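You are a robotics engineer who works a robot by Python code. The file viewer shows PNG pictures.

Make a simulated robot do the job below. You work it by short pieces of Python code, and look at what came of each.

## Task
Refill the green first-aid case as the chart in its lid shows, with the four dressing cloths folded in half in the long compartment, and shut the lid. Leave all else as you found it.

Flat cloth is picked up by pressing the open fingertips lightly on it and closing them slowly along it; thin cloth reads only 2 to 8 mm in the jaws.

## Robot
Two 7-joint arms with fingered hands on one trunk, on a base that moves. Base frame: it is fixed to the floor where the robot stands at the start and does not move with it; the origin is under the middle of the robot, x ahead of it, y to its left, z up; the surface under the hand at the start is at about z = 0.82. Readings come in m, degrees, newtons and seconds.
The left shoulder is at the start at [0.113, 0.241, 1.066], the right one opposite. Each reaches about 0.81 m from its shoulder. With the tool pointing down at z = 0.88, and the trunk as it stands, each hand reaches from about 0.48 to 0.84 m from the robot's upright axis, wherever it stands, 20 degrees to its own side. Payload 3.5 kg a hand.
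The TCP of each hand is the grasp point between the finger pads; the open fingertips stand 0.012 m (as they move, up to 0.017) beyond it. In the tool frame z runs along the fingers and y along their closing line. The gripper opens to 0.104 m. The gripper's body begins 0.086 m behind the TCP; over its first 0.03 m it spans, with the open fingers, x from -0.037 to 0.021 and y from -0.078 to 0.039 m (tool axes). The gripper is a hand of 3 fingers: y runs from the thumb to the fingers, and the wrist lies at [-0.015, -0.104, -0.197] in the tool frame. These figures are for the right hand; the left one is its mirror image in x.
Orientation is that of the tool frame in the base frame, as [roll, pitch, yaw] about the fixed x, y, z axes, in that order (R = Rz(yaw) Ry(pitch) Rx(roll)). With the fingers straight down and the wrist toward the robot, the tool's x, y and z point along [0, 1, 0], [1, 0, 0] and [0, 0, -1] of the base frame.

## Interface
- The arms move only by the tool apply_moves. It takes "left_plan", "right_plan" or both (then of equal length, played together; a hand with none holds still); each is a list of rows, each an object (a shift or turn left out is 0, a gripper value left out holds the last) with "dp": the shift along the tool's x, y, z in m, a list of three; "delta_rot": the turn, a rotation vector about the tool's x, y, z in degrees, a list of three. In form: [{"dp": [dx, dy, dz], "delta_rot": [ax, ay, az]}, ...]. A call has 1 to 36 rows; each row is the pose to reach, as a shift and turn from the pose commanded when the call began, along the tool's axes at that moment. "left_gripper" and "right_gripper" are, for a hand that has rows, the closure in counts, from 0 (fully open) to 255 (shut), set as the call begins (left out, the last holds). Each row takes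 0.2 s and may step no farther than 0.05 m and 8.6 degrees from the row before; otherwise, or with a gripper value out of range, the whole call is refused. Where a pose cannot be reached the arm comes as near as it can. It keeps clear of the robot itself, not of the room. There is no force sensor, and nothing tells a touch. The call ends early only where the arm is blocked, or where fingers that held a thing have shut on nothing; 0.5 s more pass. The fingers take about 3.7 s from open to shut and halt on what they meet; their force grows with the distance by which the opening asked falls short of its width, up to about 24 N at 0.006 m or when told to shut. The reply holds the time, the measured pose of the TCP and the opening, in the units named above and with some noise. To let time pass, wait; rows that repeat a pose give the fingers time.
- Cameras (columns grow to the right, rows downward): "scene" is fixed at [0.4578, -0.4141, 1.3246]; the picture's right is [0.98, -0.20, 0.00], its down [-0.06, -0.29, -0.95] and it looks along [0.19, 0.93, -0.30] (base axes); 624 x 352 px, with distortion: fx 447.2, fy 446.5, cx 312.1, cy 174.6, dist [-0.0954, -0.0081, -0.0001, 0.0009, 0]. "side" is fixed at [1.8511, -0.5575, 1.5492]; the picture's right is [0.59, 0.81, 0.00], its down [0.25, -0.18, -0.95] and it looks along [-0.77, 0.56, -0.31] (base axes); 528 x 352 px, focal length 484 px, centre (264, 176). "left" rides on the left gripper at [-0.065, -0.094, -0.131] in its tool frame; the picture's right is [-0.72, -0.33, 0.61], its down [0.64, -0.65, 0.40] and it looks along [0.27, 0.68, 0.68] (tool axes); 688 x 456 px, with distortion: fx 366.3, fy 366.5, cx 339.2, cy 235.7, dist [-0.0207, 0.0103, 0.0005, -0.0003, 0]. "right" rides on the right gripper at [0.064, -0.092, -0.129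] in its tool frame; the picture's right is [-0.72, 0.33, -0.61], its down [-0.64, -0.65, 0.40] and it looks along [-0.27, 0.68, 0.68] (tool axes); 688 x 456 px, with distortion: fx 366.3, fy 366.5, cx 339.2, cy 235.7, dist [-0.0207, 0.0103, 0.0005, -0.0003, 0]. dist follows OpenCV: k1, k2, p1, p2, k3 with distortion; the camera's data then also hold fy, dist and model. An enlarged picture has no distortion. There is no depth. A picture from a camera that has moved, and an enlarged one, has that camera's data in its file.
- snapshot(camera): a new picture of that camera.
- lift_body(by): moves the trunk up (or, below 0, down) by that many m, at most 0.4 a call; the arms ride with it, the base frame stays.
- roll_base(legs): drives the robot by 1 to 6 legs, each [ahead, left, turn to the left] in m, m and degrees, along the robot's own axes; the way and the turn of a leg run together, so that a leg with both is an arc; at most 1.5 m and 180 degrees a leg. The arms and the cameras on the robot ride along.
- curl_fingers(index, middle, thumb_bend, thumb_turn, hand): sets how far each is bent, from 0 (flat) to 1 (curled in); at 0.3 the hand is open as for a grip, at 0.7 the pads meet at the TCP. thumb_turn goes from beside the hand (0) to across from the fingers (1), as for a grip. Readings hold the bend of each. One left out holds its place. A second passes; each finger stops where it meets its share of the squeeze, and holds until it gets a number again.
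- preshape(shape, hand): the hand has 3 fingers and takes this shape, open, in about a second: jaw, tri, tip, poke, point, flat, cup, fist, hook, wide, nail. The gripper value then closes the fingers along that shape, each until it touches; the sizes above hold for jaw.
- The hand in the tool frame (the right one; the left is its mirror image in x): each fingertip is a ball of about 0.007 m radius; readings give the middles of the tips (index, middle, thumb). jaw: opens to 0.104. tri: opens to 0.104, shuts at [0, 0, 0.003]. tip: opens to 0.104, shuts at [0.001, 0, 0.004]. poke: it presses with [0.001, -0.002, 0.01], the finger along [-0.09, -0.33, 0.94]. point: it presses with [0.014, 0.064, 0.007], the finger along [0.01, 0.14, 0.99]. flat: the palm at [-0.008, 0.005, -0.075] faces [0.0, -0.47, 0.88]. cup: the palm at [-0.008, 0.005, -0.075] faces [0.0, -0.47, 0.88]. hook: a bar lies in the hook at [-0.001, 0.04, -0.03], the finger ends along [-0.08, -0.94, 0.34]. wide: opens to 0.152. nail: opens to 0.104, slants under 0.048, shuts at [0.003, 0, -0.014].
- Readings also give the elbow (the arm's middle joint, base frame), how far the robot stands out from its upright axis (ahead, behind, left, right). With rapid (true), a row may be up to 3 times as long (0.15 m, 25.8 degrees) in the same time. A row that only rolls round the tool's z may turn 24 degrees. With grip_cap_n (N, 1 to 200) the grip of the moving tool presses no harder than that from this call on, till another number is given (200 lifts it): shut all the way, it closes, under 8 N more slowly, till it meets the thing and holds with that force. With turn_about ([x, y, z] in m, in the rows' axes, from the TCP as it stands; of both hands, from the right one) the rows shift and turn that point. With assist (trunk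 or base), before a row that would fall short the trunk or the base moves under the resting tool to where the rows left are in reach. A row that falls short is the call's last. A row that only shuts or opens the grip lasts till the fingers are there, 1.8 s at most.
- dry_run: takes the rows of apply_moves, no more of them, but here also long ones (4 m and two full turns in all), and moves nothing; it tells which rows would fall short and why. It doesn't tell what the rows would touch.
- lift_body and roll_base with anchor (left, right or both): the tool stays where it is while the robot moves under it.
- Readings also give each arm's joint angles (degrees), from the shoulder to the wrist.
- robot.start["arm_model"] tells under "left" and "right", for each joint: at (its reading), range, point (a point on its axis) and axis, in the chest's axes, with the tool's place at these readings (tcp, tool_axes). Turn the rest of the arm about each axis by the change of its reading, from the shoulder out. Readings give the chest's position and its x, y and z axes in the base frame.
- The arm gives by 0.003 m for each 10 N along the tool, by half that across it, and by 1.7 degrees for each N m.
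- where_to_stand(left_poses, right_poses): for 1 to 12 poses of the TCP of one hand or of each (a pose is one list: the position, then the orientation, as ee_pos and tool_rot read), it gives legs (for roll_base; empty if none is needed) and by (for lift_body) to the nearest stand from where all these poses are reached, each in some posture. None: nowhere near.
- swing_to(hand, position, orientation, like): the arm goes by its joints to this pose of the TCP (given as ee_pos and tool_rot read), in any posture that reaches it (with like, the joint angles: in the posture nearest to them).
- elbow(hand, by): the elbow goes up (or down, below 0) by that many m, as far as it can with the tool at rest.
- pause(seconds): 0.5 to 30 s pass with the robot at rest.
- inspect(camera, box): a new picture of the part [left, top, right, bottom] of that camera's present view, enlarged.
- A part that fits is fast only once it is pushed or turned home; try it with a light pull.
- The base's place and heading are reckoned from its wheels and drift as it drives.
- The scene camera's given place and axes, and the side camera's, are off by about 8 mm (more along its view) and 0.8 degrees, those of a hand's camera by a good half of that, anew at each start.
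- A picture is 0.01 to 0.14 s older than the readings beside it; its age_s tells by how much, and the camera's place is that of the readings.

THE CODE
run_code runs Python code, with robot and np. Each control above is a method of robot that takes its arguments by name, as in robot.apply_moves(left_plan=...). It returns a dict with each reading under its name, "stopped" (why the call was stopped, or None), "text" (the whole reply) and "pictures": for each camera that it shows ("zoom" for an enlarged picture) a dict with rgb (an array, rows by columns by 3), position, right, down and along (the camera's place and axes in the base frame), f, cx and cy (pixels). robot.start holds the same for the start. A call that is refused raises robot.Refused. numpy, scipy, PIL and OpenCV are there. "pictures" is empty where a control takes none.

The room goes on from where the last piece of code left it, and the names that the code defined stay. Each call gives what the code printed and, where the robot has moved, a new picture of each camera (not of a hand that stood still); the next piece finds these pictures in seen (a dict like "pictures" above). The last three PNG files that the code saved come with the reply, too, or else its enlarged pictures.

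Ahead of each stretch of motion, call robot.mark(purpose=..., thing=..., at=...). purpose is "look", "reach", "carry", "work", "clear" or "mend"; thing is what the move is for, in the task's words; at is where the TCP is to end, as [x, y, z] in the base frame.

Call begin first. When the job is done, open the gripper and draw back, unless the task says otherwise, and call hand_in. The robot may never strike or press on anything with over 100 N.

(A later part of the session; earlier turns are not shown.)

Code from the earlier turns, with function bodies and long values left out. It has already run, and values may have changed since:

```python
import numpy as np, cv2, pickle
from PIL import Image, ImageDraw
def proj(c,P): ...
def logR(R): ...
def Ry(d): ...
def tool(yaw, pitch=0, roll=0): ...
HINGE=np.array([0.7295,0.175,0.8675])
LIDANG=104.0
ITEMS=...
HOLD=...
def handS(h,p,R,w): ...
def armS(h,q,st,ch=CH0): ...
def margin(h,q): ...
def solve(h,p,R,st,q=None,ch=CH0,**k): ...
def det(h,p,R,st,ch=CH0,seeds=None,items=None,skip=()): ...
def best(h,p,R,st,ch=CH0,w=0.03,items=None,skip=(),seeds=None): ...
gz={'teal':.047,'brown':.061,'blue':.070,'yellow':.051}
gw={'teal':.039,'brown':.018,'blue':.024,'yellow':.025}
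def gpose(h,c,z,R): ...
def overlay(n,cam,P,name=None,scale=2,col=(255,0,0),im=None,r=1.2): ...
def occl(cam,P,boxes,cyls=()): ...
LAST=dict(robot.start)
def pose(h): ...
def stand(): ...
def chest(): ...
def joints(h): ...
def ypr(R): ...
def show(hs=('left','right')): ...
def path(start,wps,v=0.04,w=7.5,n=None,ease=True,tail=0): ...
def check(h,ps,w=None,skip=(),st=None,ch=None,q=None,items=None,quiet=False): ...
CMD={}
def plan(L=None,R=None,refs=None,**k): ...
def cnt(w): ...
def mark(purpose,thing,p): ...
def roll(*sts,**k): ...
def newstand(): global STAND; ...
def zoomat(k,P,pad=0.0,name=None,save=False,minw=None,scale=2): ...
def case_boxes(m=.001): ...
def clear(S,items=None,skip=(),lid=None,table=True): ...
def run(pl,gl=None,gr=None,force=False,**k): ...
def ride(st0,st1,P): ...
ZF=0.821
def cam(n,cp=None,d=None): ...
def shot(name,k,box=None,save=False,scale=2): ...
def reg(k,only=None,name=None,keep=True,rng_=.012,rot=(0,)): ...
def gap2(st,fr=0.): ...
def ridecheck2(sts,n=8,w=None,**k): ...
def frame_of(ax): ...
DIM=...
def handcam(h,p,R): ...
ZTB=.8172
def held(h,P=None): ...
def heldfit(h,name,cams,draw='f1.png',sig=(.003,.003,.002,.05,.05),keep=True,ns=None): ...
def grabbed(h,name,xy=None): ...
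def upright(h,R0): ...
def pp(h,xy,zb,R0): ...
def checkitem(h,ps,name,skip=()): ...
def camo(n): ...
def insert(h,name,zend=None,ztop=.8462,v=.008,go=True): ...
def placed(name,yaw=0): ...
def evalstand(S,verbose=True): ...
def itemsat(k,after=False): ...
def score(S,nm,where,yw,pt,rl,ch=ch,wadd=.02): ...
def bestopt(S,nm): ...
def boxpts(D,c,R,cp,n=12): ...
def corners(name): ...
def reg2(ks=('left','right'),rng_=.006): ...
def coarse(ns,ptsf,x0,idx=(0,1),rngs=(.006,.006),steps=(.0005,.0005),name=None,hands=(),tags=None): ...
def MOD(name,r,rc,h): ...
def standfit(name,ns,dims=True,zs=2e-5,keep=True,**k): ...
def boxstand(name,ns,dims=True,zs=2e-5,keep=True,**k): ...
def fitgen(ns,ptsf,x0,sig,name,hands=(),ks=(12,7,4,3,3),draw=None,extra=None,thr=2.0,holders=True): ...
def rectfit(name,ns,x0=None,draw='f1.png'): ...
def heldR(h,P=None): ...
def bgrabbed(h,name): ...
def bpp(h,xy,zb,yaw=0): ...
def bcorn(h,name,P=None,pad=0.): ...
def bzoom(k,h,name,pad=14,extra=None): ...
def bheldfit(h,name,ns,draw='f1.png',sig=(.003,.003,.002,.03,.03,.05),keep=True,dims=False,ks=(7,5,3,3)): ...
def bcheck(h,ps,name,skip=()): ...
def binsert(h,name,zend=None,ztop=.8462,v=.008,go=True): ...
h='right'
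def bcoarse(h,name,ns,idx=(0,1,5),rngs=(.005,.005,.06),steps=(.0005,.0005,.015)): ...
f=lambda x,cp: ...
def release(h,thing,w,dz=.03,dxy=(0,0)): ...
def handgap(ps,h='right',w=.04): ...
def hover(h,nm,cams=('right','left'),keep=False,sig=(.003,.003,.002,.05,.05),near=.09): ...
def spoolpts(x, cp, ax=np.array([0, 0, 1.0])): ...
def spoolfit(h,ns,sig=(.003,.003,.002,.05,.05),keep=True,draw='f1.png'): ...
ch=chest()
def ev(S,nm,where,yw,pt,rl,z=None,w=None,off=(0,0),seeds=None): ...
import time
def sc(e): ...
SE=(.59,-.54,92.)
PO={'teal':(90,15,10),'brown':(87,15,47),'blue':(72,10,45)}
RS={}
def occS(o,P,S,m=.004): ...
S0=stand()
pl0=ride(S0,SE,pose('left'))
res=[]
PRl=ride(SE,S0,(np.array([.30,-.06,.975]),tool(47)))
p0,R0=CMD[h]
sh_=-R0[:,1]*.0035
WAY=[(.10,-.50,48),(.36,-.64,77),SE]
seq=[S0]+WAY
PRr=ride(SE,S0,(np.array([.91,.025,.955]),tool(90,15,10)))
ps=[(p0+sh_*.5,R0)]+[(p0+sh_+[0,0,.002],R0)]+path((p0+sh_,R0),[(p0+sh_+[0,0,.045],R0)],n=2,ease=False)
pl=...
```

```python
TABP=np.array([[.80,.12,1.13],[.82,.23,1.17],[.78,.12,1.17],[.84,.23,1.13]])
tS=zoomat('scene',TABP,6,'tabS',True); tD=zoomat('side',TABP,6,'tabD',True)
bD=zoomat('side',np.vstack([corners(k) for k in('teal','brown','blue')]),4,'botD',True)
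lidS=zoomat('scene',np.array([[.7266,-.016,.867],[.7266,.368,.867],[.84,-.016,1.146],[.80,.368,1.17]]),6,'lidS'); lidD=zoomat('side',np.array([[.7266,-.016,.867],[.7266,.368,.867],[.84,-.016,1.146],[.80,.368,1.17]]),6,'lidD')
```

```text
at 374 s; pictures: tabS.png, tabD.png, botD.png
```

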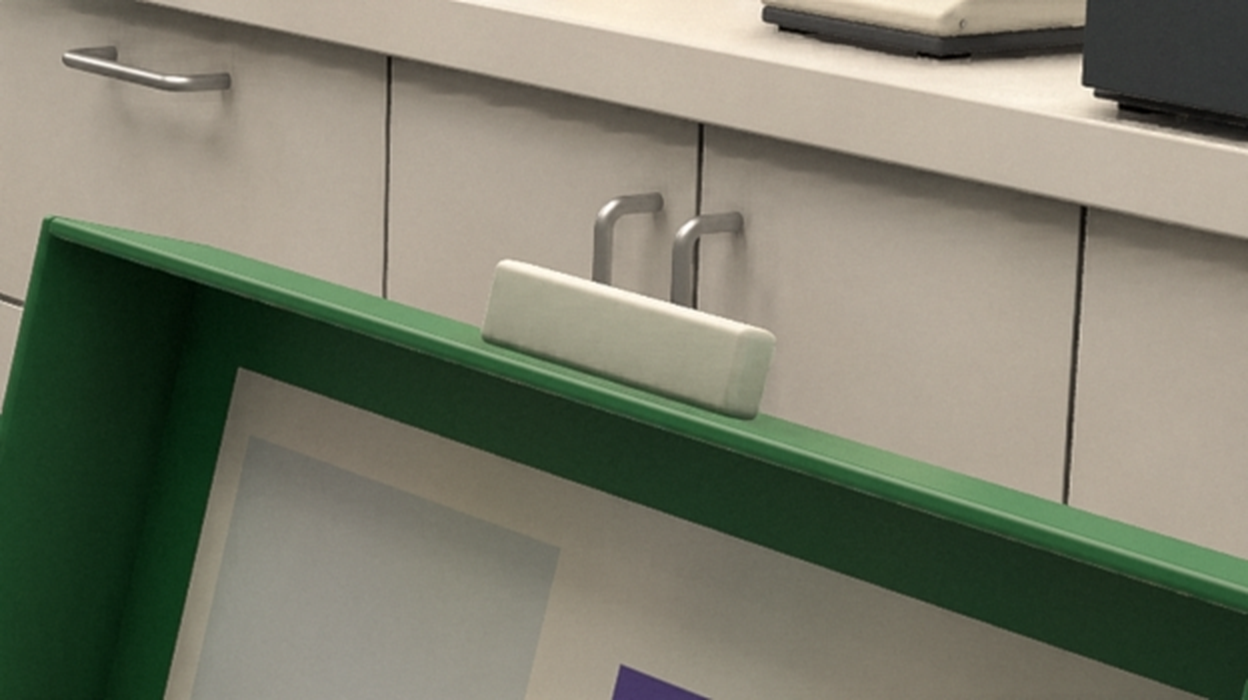

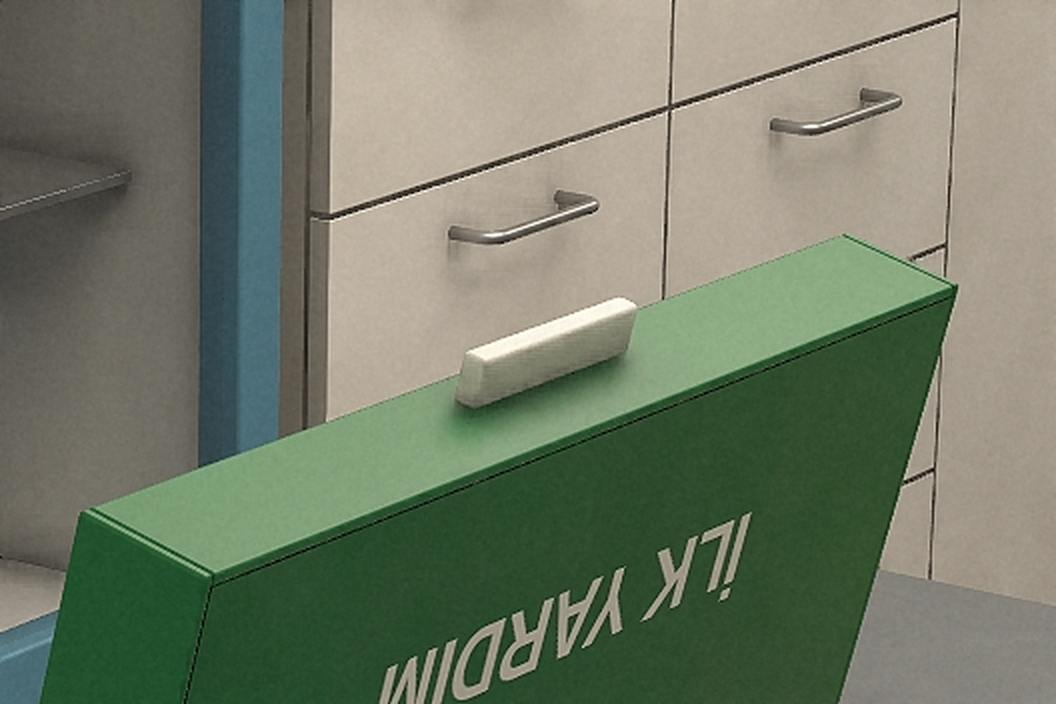

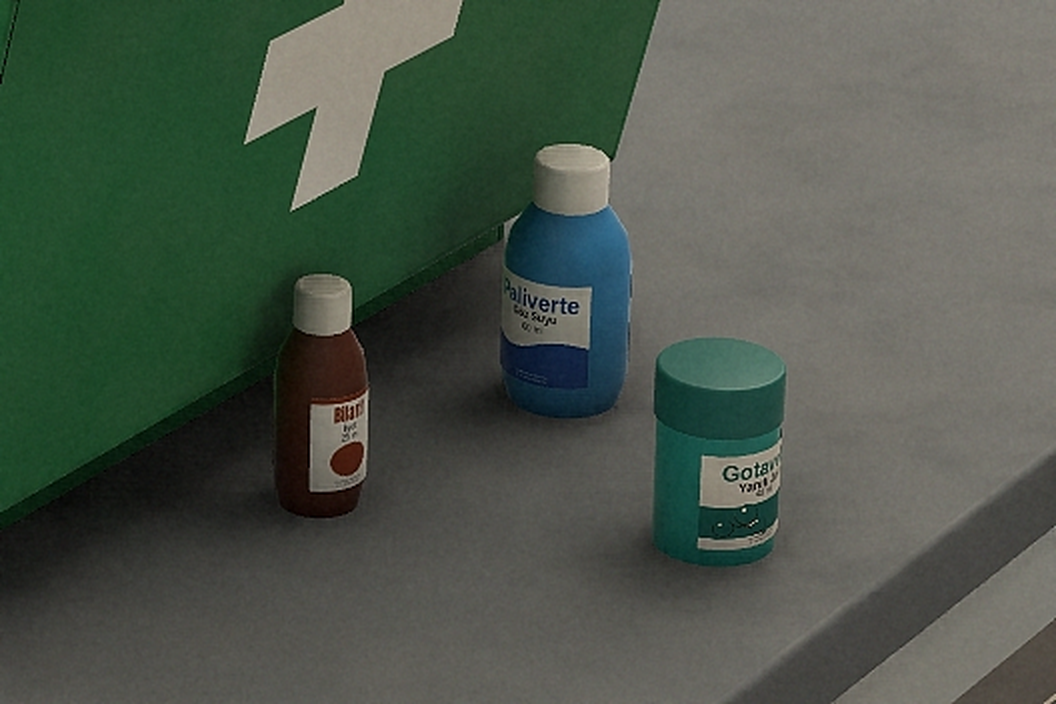

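```python
r=roll(*WAY); print(r['stopped']); newstand(); show()
reg('left',rng_=.02,name='g0.png')
```

```text
[[-0.0882, -0.2978, 24.71], [-0.0042, -0.2984, 29.0], [0.1219, -0.22, 15.0]] -> [ 0.587  -0.544  90.6875]
None
t 379.3 stand [ 0.587  -0.544  90.6875] chest [ 0.0948 -0.002   1.0721]
  left [ 0.3127 -0.0569  0.975 ] [45.49 -0.   -0.1 ] w 0.0391 q [107.0, 73.9, -70.9, 117.6, 100.5, -71.2, 0.3] tips [[-0.0058, 0.0269, 0.0033], [0.0108, 0.0271, 0.0036], [0.0001, -0.0281, 0.0026]]
  right [0.9251 0.013  0.9551] [88.49 14.8  10.2 ] w 0.0596 q [97.3, 84.1, -72.0, 124.5, 62.2, -56.8, 55.5] tips [[0.0056, 0.0356, 0.0037], [-0.0111, 0.0365, 0.0033], [-0.0001, -0.0374, 0.0029]]
p104 left 448 hand shift mm [-14.1  -2.1   0. ] deg 1.39 med px 0.12
at 379 s; pictures: scene, right, left, side, g0.png
```

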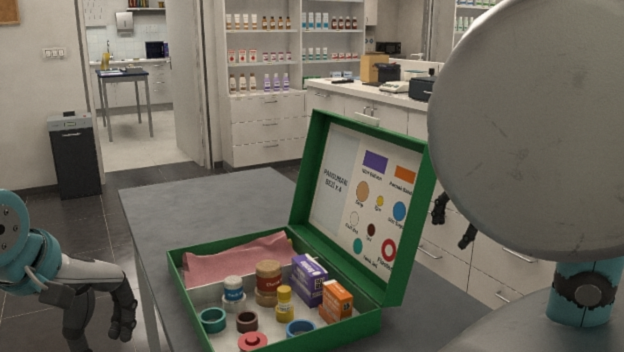

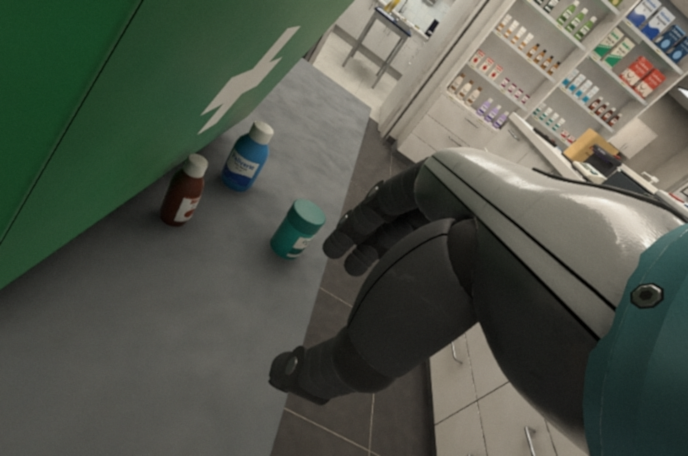

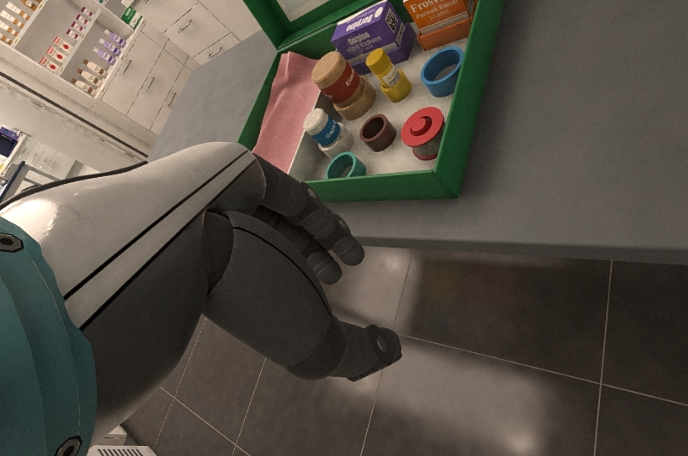

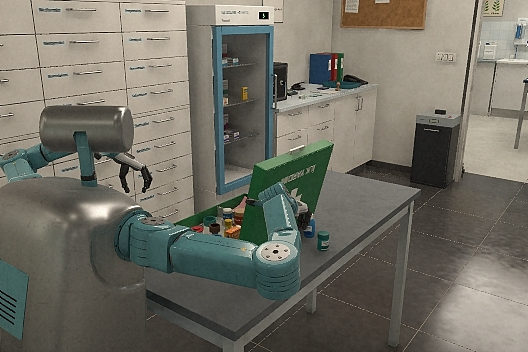

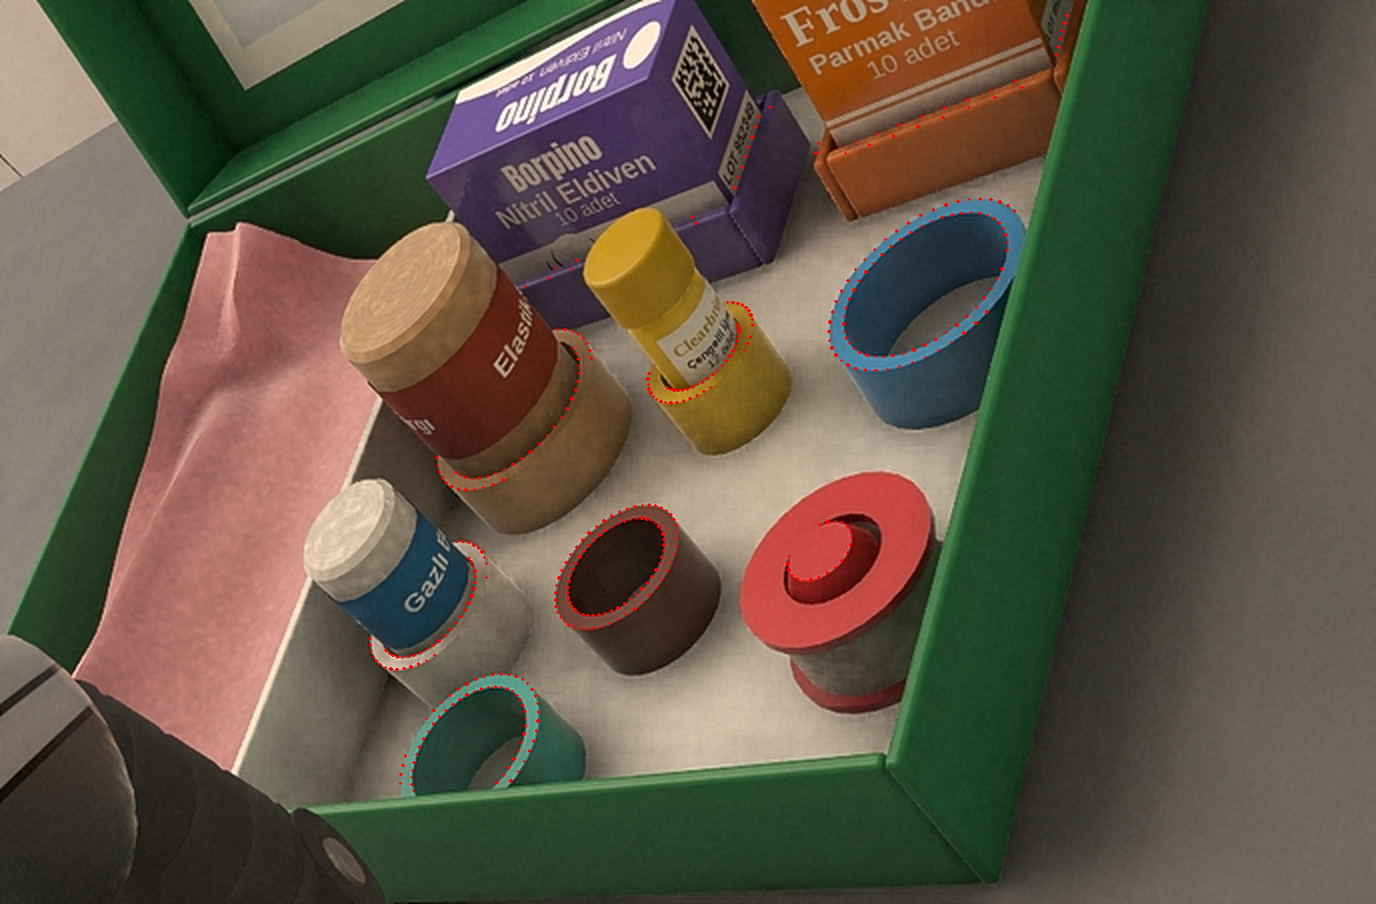

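```python
show()
for i,k in enumerate(('teal','brown','blue')):
    n=zoomat('right',corners(k),10); print(k,np.round(ITEMS[k][1],4)); x=standfit(k,[n],dims=False,hands=(h,),draw=f'g{i}.png',keep=False); globals()['x_'+k]=x; globals()['n_'+k]=n
W=Image.new('RGB',(1800,600)); [W.paste(Image.open(f'g{i}.png'),(600*i,0)) for i in range(3)]; W.save('f1.png')
# lid overlay
f=shot('full_right','right'); Rl=Ry(LIDANG); E=[]
for a,b in(([0,-.191,.044],[-.285,-.191,.044]),([0,-.191,0],[-.285,-.191,0]),([0,-.191,.044],[0,.191,.044]),([0,.191,.044],[-.285,.191,.044])): E.append(HINGE+np.linspace(a,b,40)@Rl.T)
E=np.vstack(E); c=cam(f); E=E[(E-c['position'])@c['along']>.03]; overlay(f,c,E,'f2.png')
```

```text
t 379.3 stand [ 0.5846 -0.5393 92.0795] chest [ 0.0948 -0.002   1.0721]
  left [ 0.2986 -0.0591  0.975 ] [46.88 -0.   -0.1 ] w 0.0391 q [107.0, 73.9, -70.9, 117.6, 100.5, -71.2, 0.3] tips [[-0.0058, 0.0269, 0.0033], [0.0108, 0.0271, 0.0036], [0.0001, -0.0281, 0.0026]]
  right [0.9091 0.0257 0.9551] [89.88 14.8  10.2 ] w 0.0596 q [97.3, 84.1, -72.0, 124.5, 62.2, -56.8, 55.5] tips [[0.0056, 0.0356, 0.0037], [-0.0111, 0.0365, 0.0033], [-0.0001, -0.0374, 0.0029]]
teal [0.8978 0.2204]
teal [0.8956 0.22   0.8172 0.0184 0.0192 0.0572] [('right', 71, 0.53)]
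brown [0.7873 0.1691]
brown [0.7872 0.1692 0.8172 0.0143 0.009  0.07  ] [('right', 65, 1.19)]
blue [0.8081 0.2778]
blue [0.8057 0.2808 0.8172 0.0202 0.0118 0.08  ] [('right', 64, 0.83)]
at 379 s; pictures: g2.png, f1.png, f2.png
```

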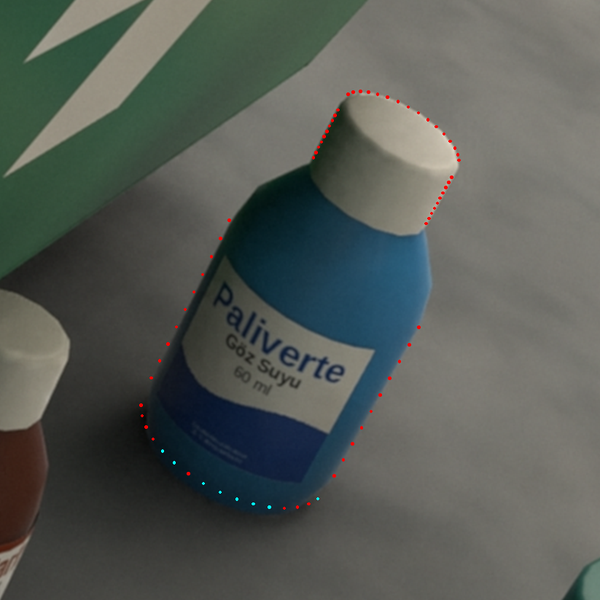

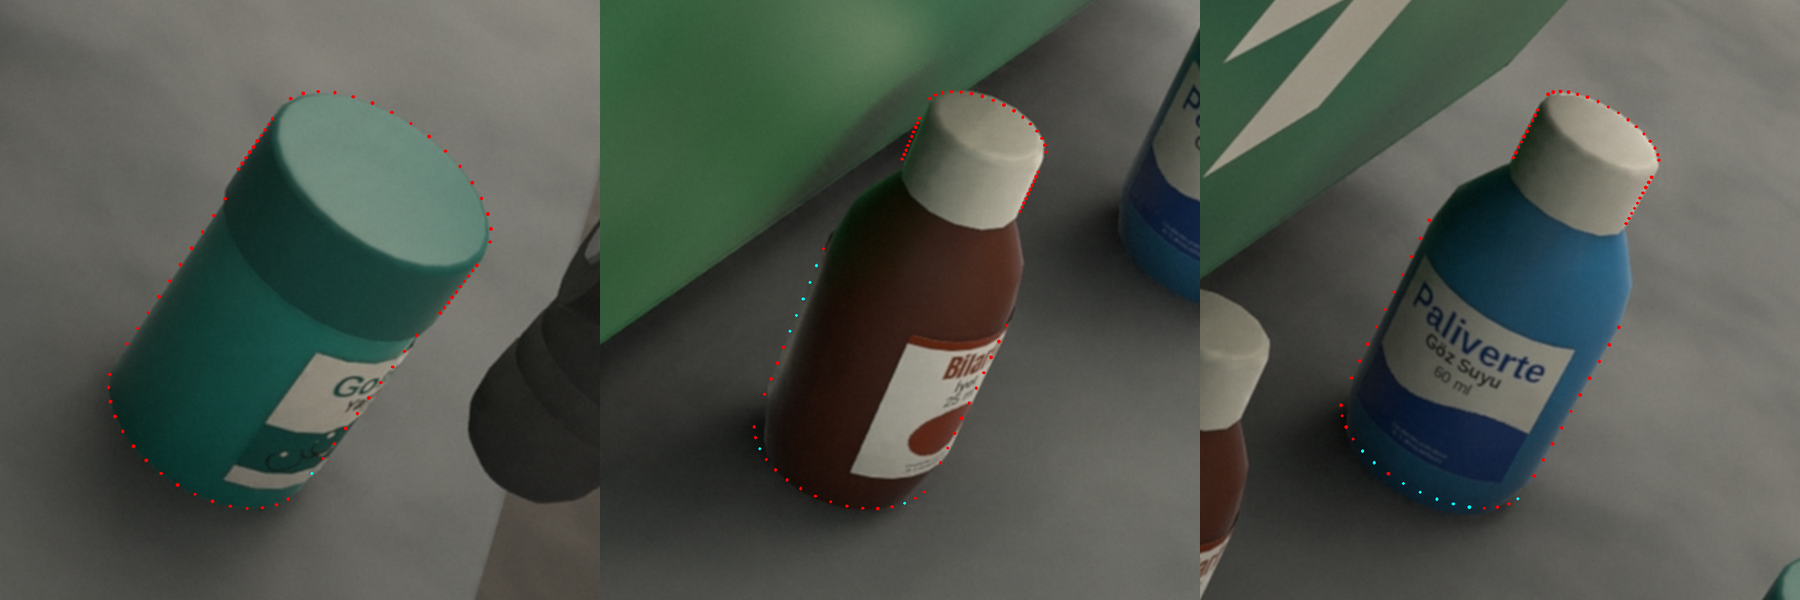

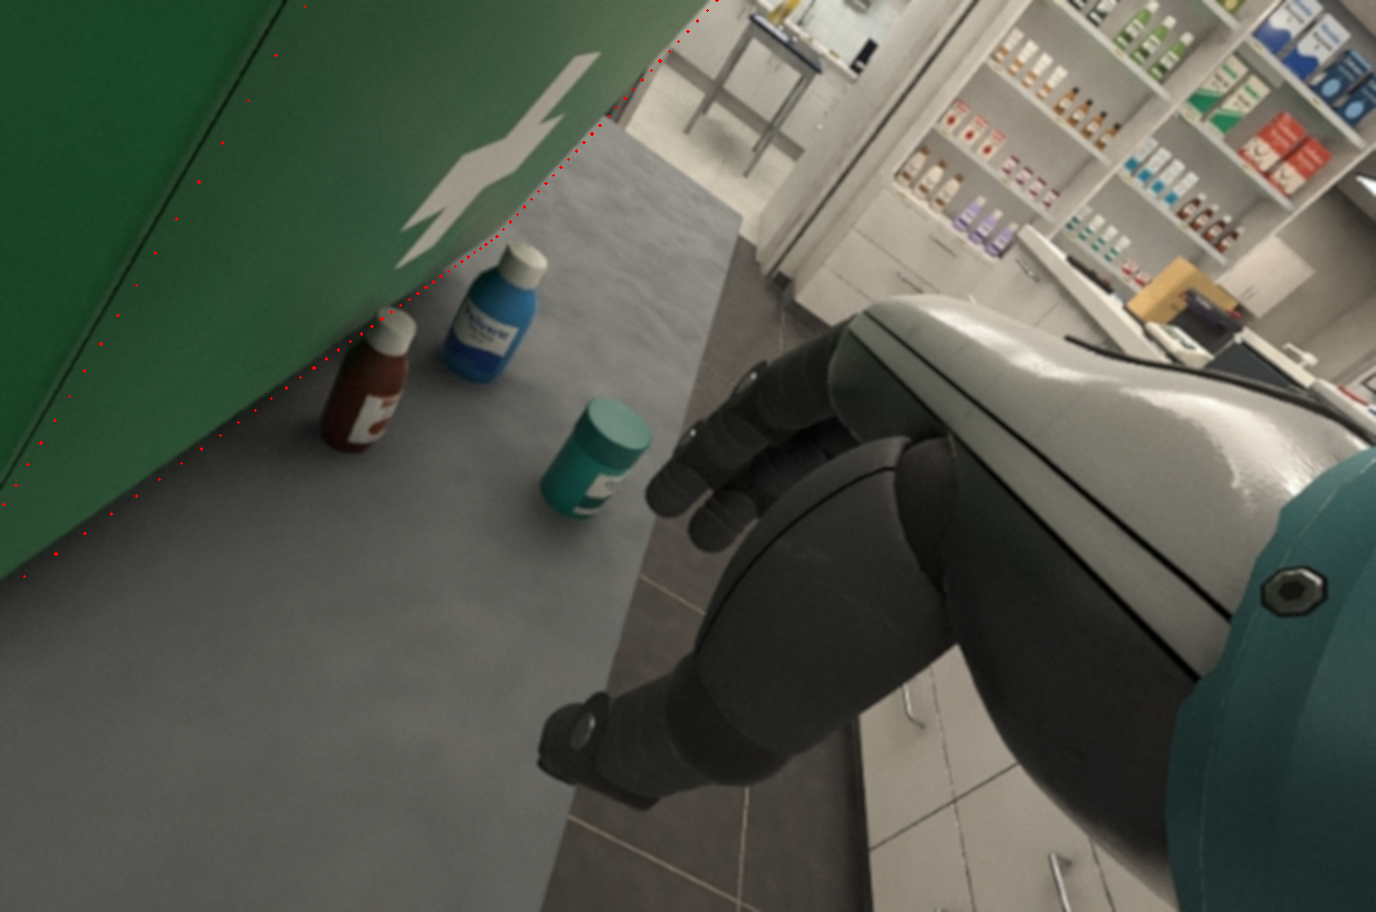

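```python
ITEMS['teal'][1]=tuple(x_teal[:2]); ITEMS['blue'][1]=tuple(x_blue[:2]); ITEMS['brown'][1]=(.7878,.1692); S=stand(); ch=chest()
qs=[joints(h),np.radians([95,5,-80,65,40,-72,80])]
for pt,rl in((0,15),(0,20),(5,15),(5,20),(8,15),(0,25),(5,25)):
    print(pt,rl,'pick',ev(S,'teal',0,90,pt,rl,seeds=qs))
    for y in(75,90,100): print('     ',y,ev(S,'teal',1,y,pt,rl,seeds=qs[1:]))
```

```text
0 15 pick ((0.0282, 'lid'), np.float64(43.8), np.float64(0.55), [97, 40, -74, 50, 85, -55, 14])
      75 ((0.0037, 'gauze'), np.float64(6.9), np.float64(0.534), [97, -7, -78, 59, 41, -78, 88])
      90 ((0.0126, 'gauze'), np.float64(11.1), np.float64(0.528), [97, -2, -77, 62, 47, -70, 72])
      100 ((0.0085, 'case'), np.float64(12.8), np.float64(0.53), [96, 0, -76, 61, 54, -64, 60])
0 20 pick ((0.0351, 'table'), np.float64(44.0), np.float64(0.555), [96, 40, -73, 47, 91, -54, 11])
      75 ((0.0018, 'gauze'), np.float64(10.5), np.float64(0.521), [95, -3, -77, 65, 40, -76, 92])
      90 ((0.0102, 'gauze'), 13.8, np.float64(0.519), [95, 1, -76, 66, 47, -67, 75])
      100 ((0.0089, 'case'), 8.3, np.float64(0.524), [95, 2, -75, 63, 55, -61, 61])
5 15 pick ((0.028, 'lid'), np.float64(46.7), np.float64(0.533), [95, 44, -75, 59, 80, -49, 21])
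      75 ((0.0053, 'gauze'), np.float64(7.3), np.float64(0.525), [96, -6, -80, 63, 36, -80, 92])
      90 ((0.0127, 'gauze'), np.float64(12.6), np.float64(0.515), [96, -1, -79, 67, 41, -70, 79])
      100 ((0.0098, 'case'), 13.0, np.float64(0.515), [95, 2, -78, 67, 47, -63, 67])
5 20 pick ((0.0364, 'table'), np.float64(47.0), np.float64(0.538), [94, 45, -74, 57, 87, -48, 18])
      75 ((0.0031, 'gauze'), np.float64(10.6), np.float64(0.513), [95, -3, -79, 68, 34, -77, 96])
      90 ((0.0104, 'gauze'), 14.4, np.float64(0.507), [94, 2, -78, 71, 41, -67, 81])
      100 ((0.0105, 'case'), 8.0, np.float64(0.51), [94, 5, -77, 70, 47, -60, 68])
8 15 pick ((0.0279, 'lid'), 47.5, np.float64(0.523), [94, 47, -76, 64, 77, -46, 26])
      75 ((0.0059, 'gauze'), np.float64(7.4), np.float64(0.521), [96, -6, -82, 65, 33, -81, 95])
      90 ((0.0131, 'gauze'), np.float64(13.2), np.float64(0.508), [95, 0, -80, 70, 37, -70, 82])
      100 ((0.0108, 'case'), 12.7, np.float64(0.507), [95, 3, -79, 71, 43, -63, 71])
0 25 pick ((0.0344, 'table'), np.float64(42.2), np.float64(0.559), [95, 40, -72, 44, 97, -54, 7])
      75 ((0.0001, 'gauze'), np.float64(13.6), np.float64(0.509), [93, 0, -76, 70, 38, -73, 95])
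      90 ((0.0074, 'gauze'), 8.5, np.float64(0.512), [93, 4, -74, 69, 47, -63, 77])
      100 ((0.0093, 'case'), 3.5, np.float64(0.52), [93, 5, -73, 65, 56, -58, 62])
5 25 pick ((0.0366, 'table'), np.float64(47.2), np.float64(0.542), [93, 45, -73, 54, 94, -46, 14])
      75 ((0.001, 'gauze'), np.float64(13.5), np.float64(0.502), [93, 0, -78, 73, 32, -75, 100])
      90 ((0.0081, 'gauze'), 10.1, np.float64(0.499), [92, 5, -77, 74, 40, -64, 84])
      100 ((0.0112, 'case'), 4.6, np.float64(0.505), [92, 7, -75, 71, 48, -57, 70])
at 379 s; pictures: none, as the robot has not moved
```

```python
nm='teal'; gz[nm]=.0455; R=tool(90,5,18); g=gpose(h,ITEMS[nm][1],ZTB+gz[nm],R)+R[:,1]*.001
pl=plan(R=[(g+[.008,-.05,.06],tool(90,7,16)),(g+[.003,0,.036],R)],v=.035)
check(h,pl[h][1],w=.06); mark('reach','teal gel jar',g); run(pl); show((h,))
ns=[zoomat('right',corners(nm),14)]
x=standfit(nm,ns,dims=False,hands=(h,),draw='f1.png',keep=False)
fT=shot('fT','right',None,True)
```

```text
right: n=8 ikerr=0.0000 margin=(24, 0) hand=(0.0195, 'lid', 2) arm=(0.0847, 'lid', 2) self=(0.083, 7) qend=[ 97.  44. -71.  57.  83. -53.  19.]
  dry: every row is in reach
  right at [0.8984 0.2205 0.9045] [89.88  4.9  17.7 ] err mm [ 0.6 -0.1  0.2] w 0.0596
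t 381.5 stand [ 0.5852 -0.539  92.0795] chest [ 0.0944 -0.0017  1.0725]
  right [0.8984 0.2205 0.9045] [89.88  4.9  17.7 ] w 0.0596 q [97.3, 44.4, -71.3, 57.3, 82.8, -53.5, 19.0] tips [[0.0056, 0.0356, 0.0037], [-0.0111, 0.0365, 0.0033], [-0.0001, -0.0374, 0.0029]]
teal [0.8945 0.2208 0.8172 0.0184 0.0192 0.0572] [('right', 39, 0.64)]
at 382 s; pictures: scene, right, side, f1.png, fT.png
```

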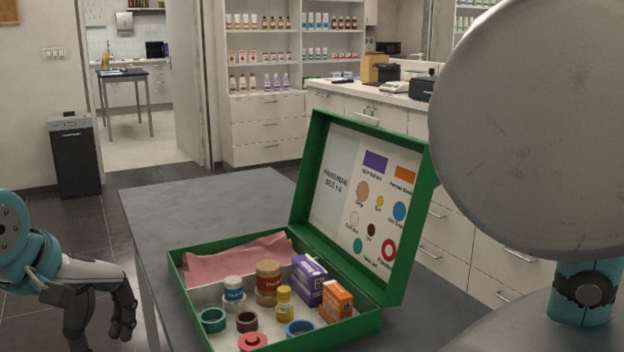

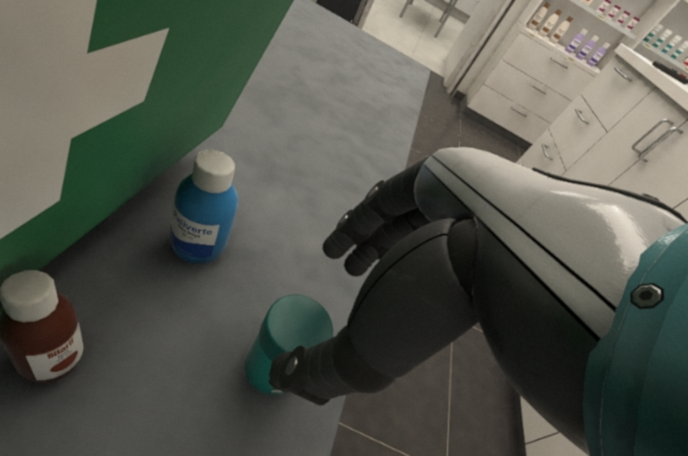

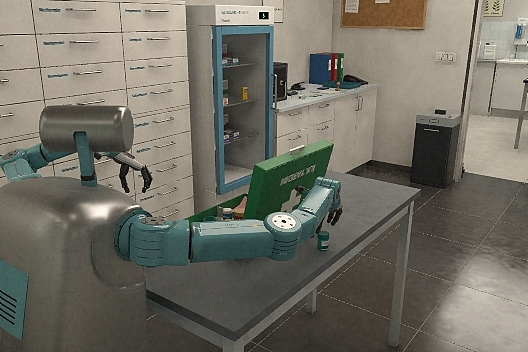

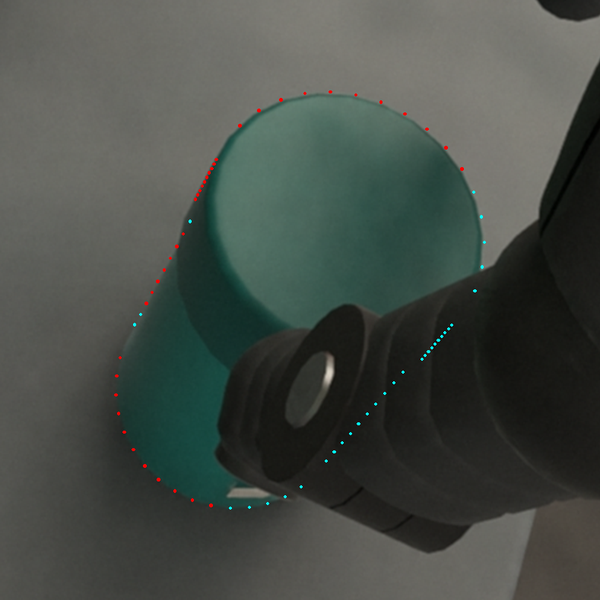

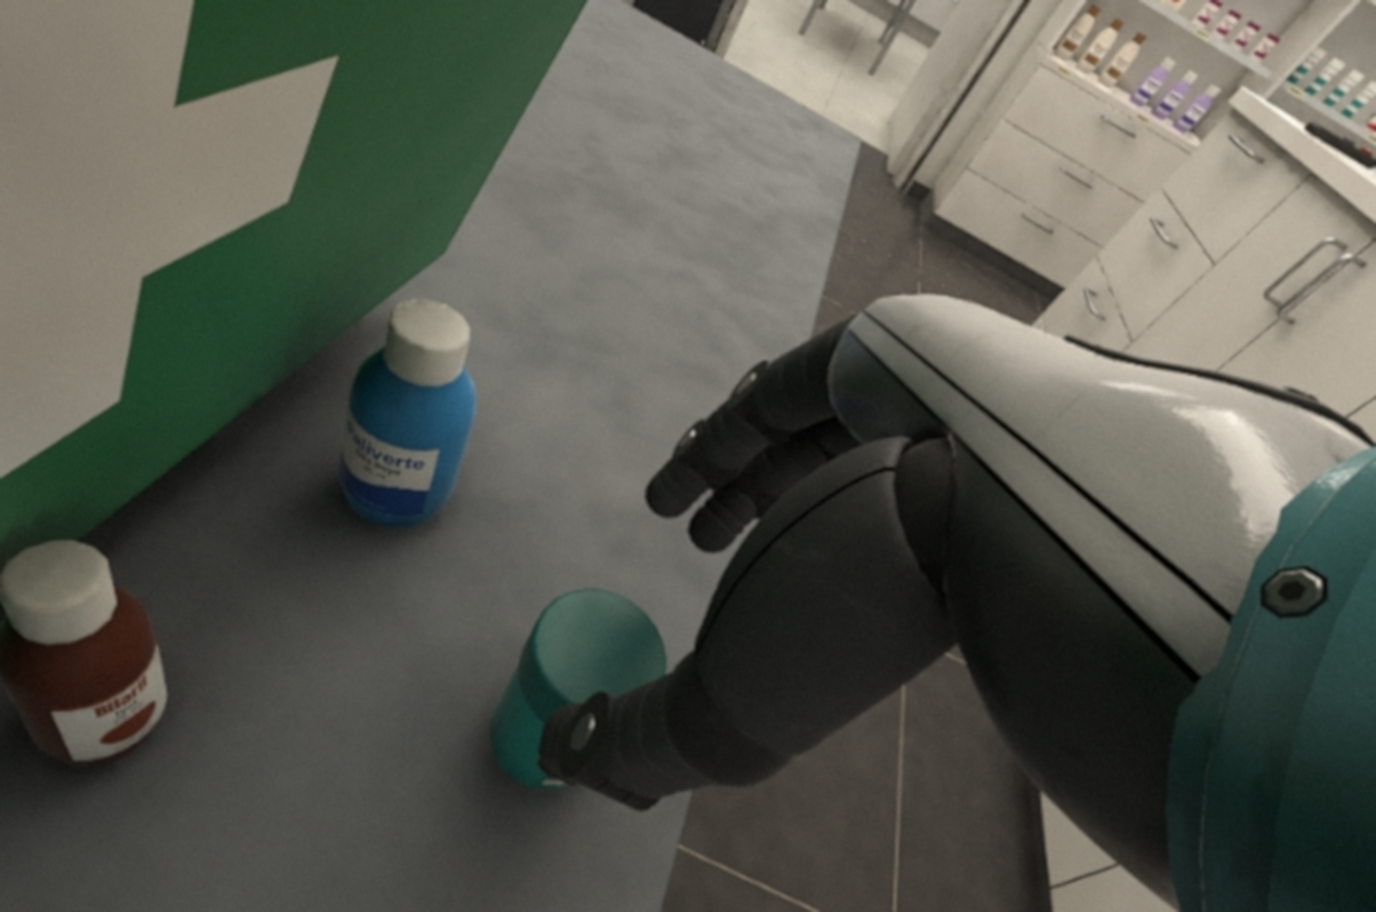

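```python
n2_brown=zoomat('right',corners('brown'),14); n2_blue=zoomat('right',corners('blue'),14)
ITEMS[nm][1]=tuple(x[:2]); gz[nm]=.047; g=gpose(h,ITEMS[nm][1],ZTB+gz[nm],R)+R[:,1]*.001
pl=plan(R=[(g,R)],refs=CMD,v=.018); check(h,pl[h][1],w=.06,skip=(nm,)); run(pl)
run(plan(R=[(g,R)],refs=CMD,n=1),None,255,grip_cap_n=15); show((h,))
grabbed(h,nm); ns=heldfit(h,nm,['right'],sig=(.003,.003,2e-5,.03,.03))
n3_brown=zoomat('right',corners('brown'),14); n3_blue=zoomat('right',corners('blue'),14); fT2=shot('fT2','right')
```

```text
right: n=4 ikerr=0.0000 margin=(55, 0) hand=(0.0303, 'lid', 0) arm=(0.1001, 'lid', 0) self=(0.083, 0) qend=[ 93.  44. -71.  57.  82. -50.  19.]
  dry: every row is in reach
  right at [0.8942 0.2214 0.87  ] [89.88  4.9  17.7 ] err mm [0.5 0.  0.2] w 0.0596
  dry: every row is in reach
  right at [0.894  0.2212 0.87  ] [89.88  4.8  17.7 ] err mm [ 0.3 -0.1  0.2] w 0.0327
t 384.5 stand [ 0.5852 -0.539  92.0795] chest [ 0.0944 -0.0017  1.0725]
  right [0.894  0.2212 0.87  ] [89.88  4.8  17.7 ] w 0.0327 q [93.4, 43.9, -71.2, 57.4, 81.8, -49.8, 19.2] tips [[0.0058, 0.0205, 0.0039], [-0.0114, 0.0215, 0.0029], [0.0, -0.0247, 0.0031]]
teal bottom [0.8949 0.2212 0.8172] shift mm [0.4 0.4 0. ] tilt deg [ 0.  -0.9] [('right', 40, 0.26)]
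at 385 s; pictures: scene, right, side, f1.png
```

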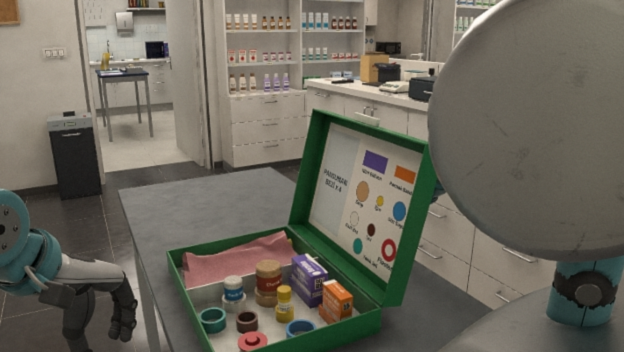

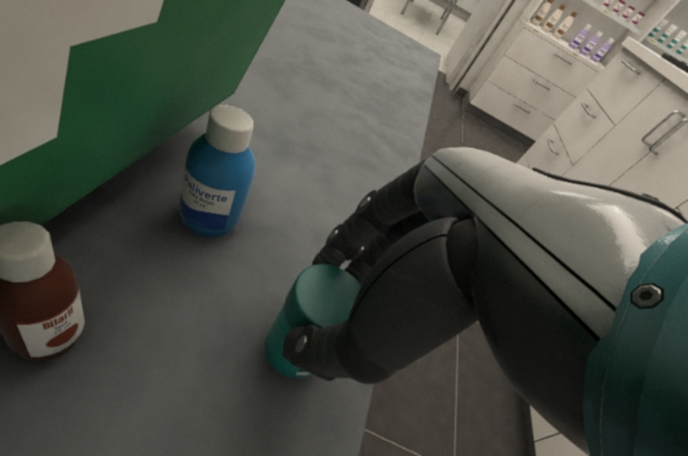

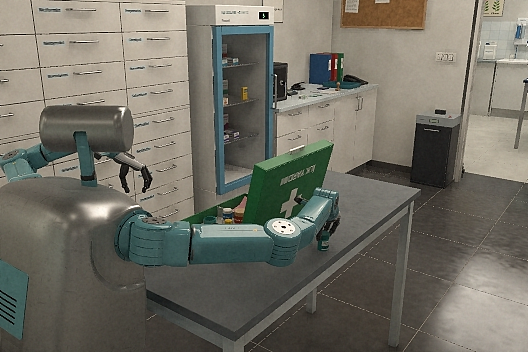

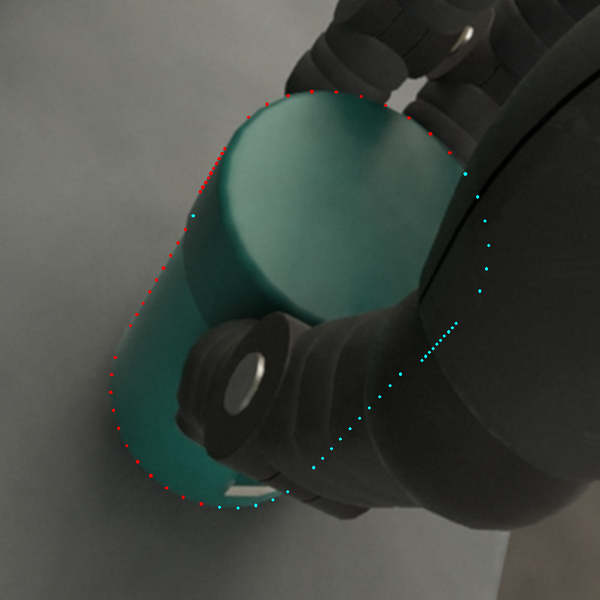

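```python
def pathsc(h,ps,nm,w,q=None,items=None):
    st=stand(); ch=chest(); q=joints(h) if q is None else q; m=99; c=9; sd=9; er=0; dq=0; ci=9
    t=np.linspace(0,2*np.pi,8,endpoint=False)
    for P in ps:
        q0=q; q,e=solve(h,P[0],P[1],st,q,ch,it=25,mid=.03); er=max(er,e); A,s=armS(h,q,st,ch); dq=max(dq,np.abs(q-q0).max())
        m=min(m,margin(h,q)); sd=min(sd,s); c=min(c,clear(np.vstack([handS(h,*P,w),A]),items,(nm,))[0])
    return dict(err=round(er,4),m=round(m),clr=c,self=round(float(sd),3),dq=round(np.degrees(dq)))
R0=tool(90,5,18)
def carry_teal(b,z,yw,pt,rl,v=.04):
    Rm=tool(yw,pt,rl); Rh=tool((yw+90)/2,(pt+5)/2,(rl+18)/2)
    wp=[(CMD[h][0]+[.002,-.012,.025],CMD[h][1]),(np.array([.895,.08,z-.02]),tool(90+(yw-90)*.2,5+(pt-5)*.2,18+(rl-18)*.2)),(np.array([.865,b+.05,z]),tool(90+(yw-90)*.75,5+(pt-5)*.75,18+(rl-18)*.75)),(np.array([.77,b,z]),Rm),(np.array([.65,b+.03,z]),tool(90+(yw-90)*.6,5+(pt-5)*.6,18+(rl-18)*.6)),pp(h,(.52,.05),.895,R0),pp(h,(.474,.124),.882,R0),pp(h,HOLD[nm],.866,R0),pp(h,HOLD[nm],.8505,R0)]
    return plan(R=wp,refs=CMD,v=v)
for b,z,yw,pt,rl in((-.09,.945,90,5,18),(-.09,.945,120,0,18),(-.095,.95,130,0,20),(-.11,.95,100,-15,10),(-.1,.95,115,-10,15),(-.085,.945,60,-10,5),(-.085,.945,45,0,0),(-.09,.98,110,-8,15)):
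    pl=carry_teal(b,z,yw,pt,rl); print(b,z,yw,pt,rl,len(pl[h][1]),pathsc(h,pl[h][1][:-4],nm,.04))
```

```text
-0.09 0.945 90 5 18 23 {'err': np.float64(0.033), 'm': 4, 'clr': 0.023, 'self': 0.038, 'dq': 13}
-0.09 0.945 120 0 18 23 {'err': np.float64(0.0), 'm': 10, 'clr': 0.0133, 'self': 0.038, 'dq': 13}
-0.095 0.95 130 0 20 23 {'err': np.float64(0.0), 'm': 13, 'clr': 0.0113, 'self': 0.038, 'dq': 16}
-0.11 0.95 100 -15 10 23 {'err': np.float64(0.0), 'm': 10, 'clr': 0.022, 'self': 0.039, 'dq': 12}
-0.1 0.95 115 -10 15 23 {'err': np.float64(0.0), 'm': 13, 'clr': 0.0131, 'self': 0.038, 'dq': 12}
-0.085 0.945 60 -10 5 22 {'err': np.float64(0.0), 'm': 6, 'clr': 0.0096, 'self': 0.038, 'dq': 14}
-0.085 0.945 45 0 0 23 {'err': np.float64(0.0), 'm': 2, 'clr': 0.0033, 'self': 0.036, 'dq': 17}
-0.09 0.98 110 -8 15 23 {'err': np.float64(0.0), 'm': 14, 'clr': 0.0074, 'self': 0.038, 'dq': 11}
at 385 s; pictures: none, as the robot has not moved
```

```python
def itemS(h,nm,P):
    b,ax=held(h,P); r=DIM[nm][0]; F=frame_of(ax); t=np.linspace(0,2*np.pi,8,endpoint=False)
    return np.vstack([np.c_[b+ax*z+rr*(np.outer(np.cos(t),F[:,0])+np.outer(np.sin(t),F[:,1])),np.zeros(8)] for z,rr in((0,r),(DIM[nm][2]*.55,r),(DIM[nm][2],DIM[nm][1]))])
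def optpath(h,start,pre,X0,post,w,nm=None,skip=(),req=.03,iters=22,pop=24,v=.04,q=None,seed=0,sig=(.012,.012,.012,8,6,6),slope=.2,lid=None,mreq=13):
    st=stand(); ch=chest(); q0=joints(h) if q is None else q; X0=np.array(X0,float); rng=np.random.default_rng(seed); sk=((nm,) if nm else ())+tuple(skip)
    o='left' if h=='right' else 'right'; OS=handS(o,*pose(o),LAST[o+'_grip_width'])
    def cl(P,A=None):
        Hs=handS(h,*P,w); c=clear(Hs if A is None else np.vstack([Hs,A]),None,sk,lid)[0]
        if nm: c=min(c,clear(itemS(h,nm,P),None,sk+('table',),lid)[0])
        return c
    ce=[cl(start),cl(post[-1])]
    def mk(X): return pre+[(x[:3],tool(*x[3:])) for x in X]+post
    def cost(X,verb=False):
        ps=path(start,mk(X),n=26,ease=False); q=q0; J=0; P0=start; L=[]; 
        for P in ps:
            q1,e=solve(h,P[0],P[1],st,q,ch,it=15,mid=.03); A,s=armS(h,q1,st,ch); m=margin(h,q1); c=cl(P,A)
            rq=min(req,ce[0]+slope*np.linalg.norm(P[0]-start[0]),ce[1]+slope*np.linalg.norm(P[0]-post[-1][0]))
            J+=np.linalg.norm(P[0]-P0[0])/.04+.12*np.degrees(np.linalg.norm(logR(P[1]@P0[1].T)))+.03*np.degrees(np.linalg.norm(q1-q))+(max(0,rq-c)*400)**2+(max(0,mreq-m)*.25)**2+(max(0,.025-s)*100)**2+e*2000
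            q=q1; P0=P; L.append((c,m,s,e))
        if verb: L=np.array(L); print('clr',(L[:,0]*1e3).round().astype(int),'\nmargin',L[:,1].round().astype(int),'self',L[:,2].min().round(3),'err',L[:,3].max().round(4))
        return J
    mu=X0.copy(); sg=np.tile(sig,(len(X0),1)).astype(float); bst=(cost(mu),mu.copy()); t0=time.time()
    for it in range(iters):
        Xs=mu+sg*rng.standard_normal((pop,)+mu.shape); Js=np.array([cost(X) for X in Xs]); k=np.argsort(Js)[:pop//4]
        if Js[k[0]]<bst[0]: bst=(Js[k[0]],Xs[k[0]].copy())
        mu=Xs[k].mean(0); sg=.8*sg+.2*Xs[k].std(0); Jm=cost(mu)
        if Jm<bst[0]: bst=(Jm,mu.copy())
    print('J',round(cost(X0),1),'->',round(bst[0],1),'t',round(time.time()-t0)); print(np.c_[bst[1][:,:3].round(3),bst[1][:,3:].round(0)]); cost(bst[1],True)
    return {h:(start,path(start,mk(bst[1]),v=v))},bst[1]
X0=[[.90,.06,.92,92,2,18],[.86,-.07,.945,105,-8,16],[.77,-.115,.95,108,-12,14],[.645,-.075,.95,100,-6,15],[.52,.05,.948,90,5,18]]
pl,Xt=optpath(h,CMD[h],[(CMD[h][0]+[.002,-.012,.022],CMD[h][1])],X0,[pp(h,(.4725,.127),.878,R0),pp(h,HOLD[nm],.864,R0),pp(h,HOLD[nm],.8505,R0)],.04,nm)
```

```text
J 43.8 -> 39.7 t 64
[[  0.898   0.074   0.915  95.      0.     22.   ]
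 [  0.873  -0.08    0.964 103.     -7.     17.   ]
 [  0.775  -0.126   0.976 107.    -16.     14.   ]
 [  0.654  -0.058   0.96  106.    -12.      9.   ]
 [  0.525   0.057   0.962  95.      8.     18.   ]]
clr [30 34 40 45 53 66 81 71 57 45 36 36 39 34 35 48 56 44 39 42 42 38 29 30 21 11] 
margin [63 61 60 53 47 40 34 28 23 18 16 14 13 14 17 20 25 28 30 32 35 36 37 31 25 24] self 0.017 err 0.0
at 385 s; pictures: none, as the robot has not moved
```

```python
ps=pl[h][1]; check(h,ps,w=.04,skip=(nm,)); checkitem(h,ps,nm); print(handgap(ps)); assert handgap(ps)>.035
mark('carry','teal gel jar',pp(h,HOLD[nm],ZF,R0)[0]); run(pl); show((h,))
ns=hover(h,nm,cams=('right','left','scene'))
```

```text
right: n=24 ikerr=0.0000 margin=(13, 11) hand=(0.0251, 'gauze', 23) arm=(0.028, 'lid', 20) self=(0.016, 22) qend=[102.   1. -83.  68.  50. -68.  81.]
  item (0.0109, 'case', 22)
0.093
  dry: every row is in reach
  right at [0.4708 0.1318 0.9029] [89.58  4.   17.7 ] err mm [ 0.3  0.4 -0.4] w 0.0311
t 389.8 stand [ 0.5852 -0.539  92.0795] chest [ 0.0945 -0.0017  1.0725]
  right [0.4708 0.1318 0.9029] [89.58  4.   17.7 ] w 0.0311 q [101.2, 0.9, -81.4, 67.7, 48.6, -68.4, 80.2] tips [[0.0058, 0.0205, 0.0039], [-0.0107, 0.021, 0.0033], [0.0, -0.0247, 0.0031]]
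('right', [2.9, 0.2], 77, 0.33)
('left', [0.4, 0.4], 146, 0.1)
('scene', [-0.1, 0.2], 193, 0.1)
teal bottom [0.4742 0.1308 0.85  ] shift mm [ 2.5 -0.3 -0.1] tilt deg [ 0.6 -0.3] [('right', 38, 0.38), ('left', 52, 0.93), ('scene', 49, 0.33)]
at 390 s; pictures: scene, right, side, f1.png
```

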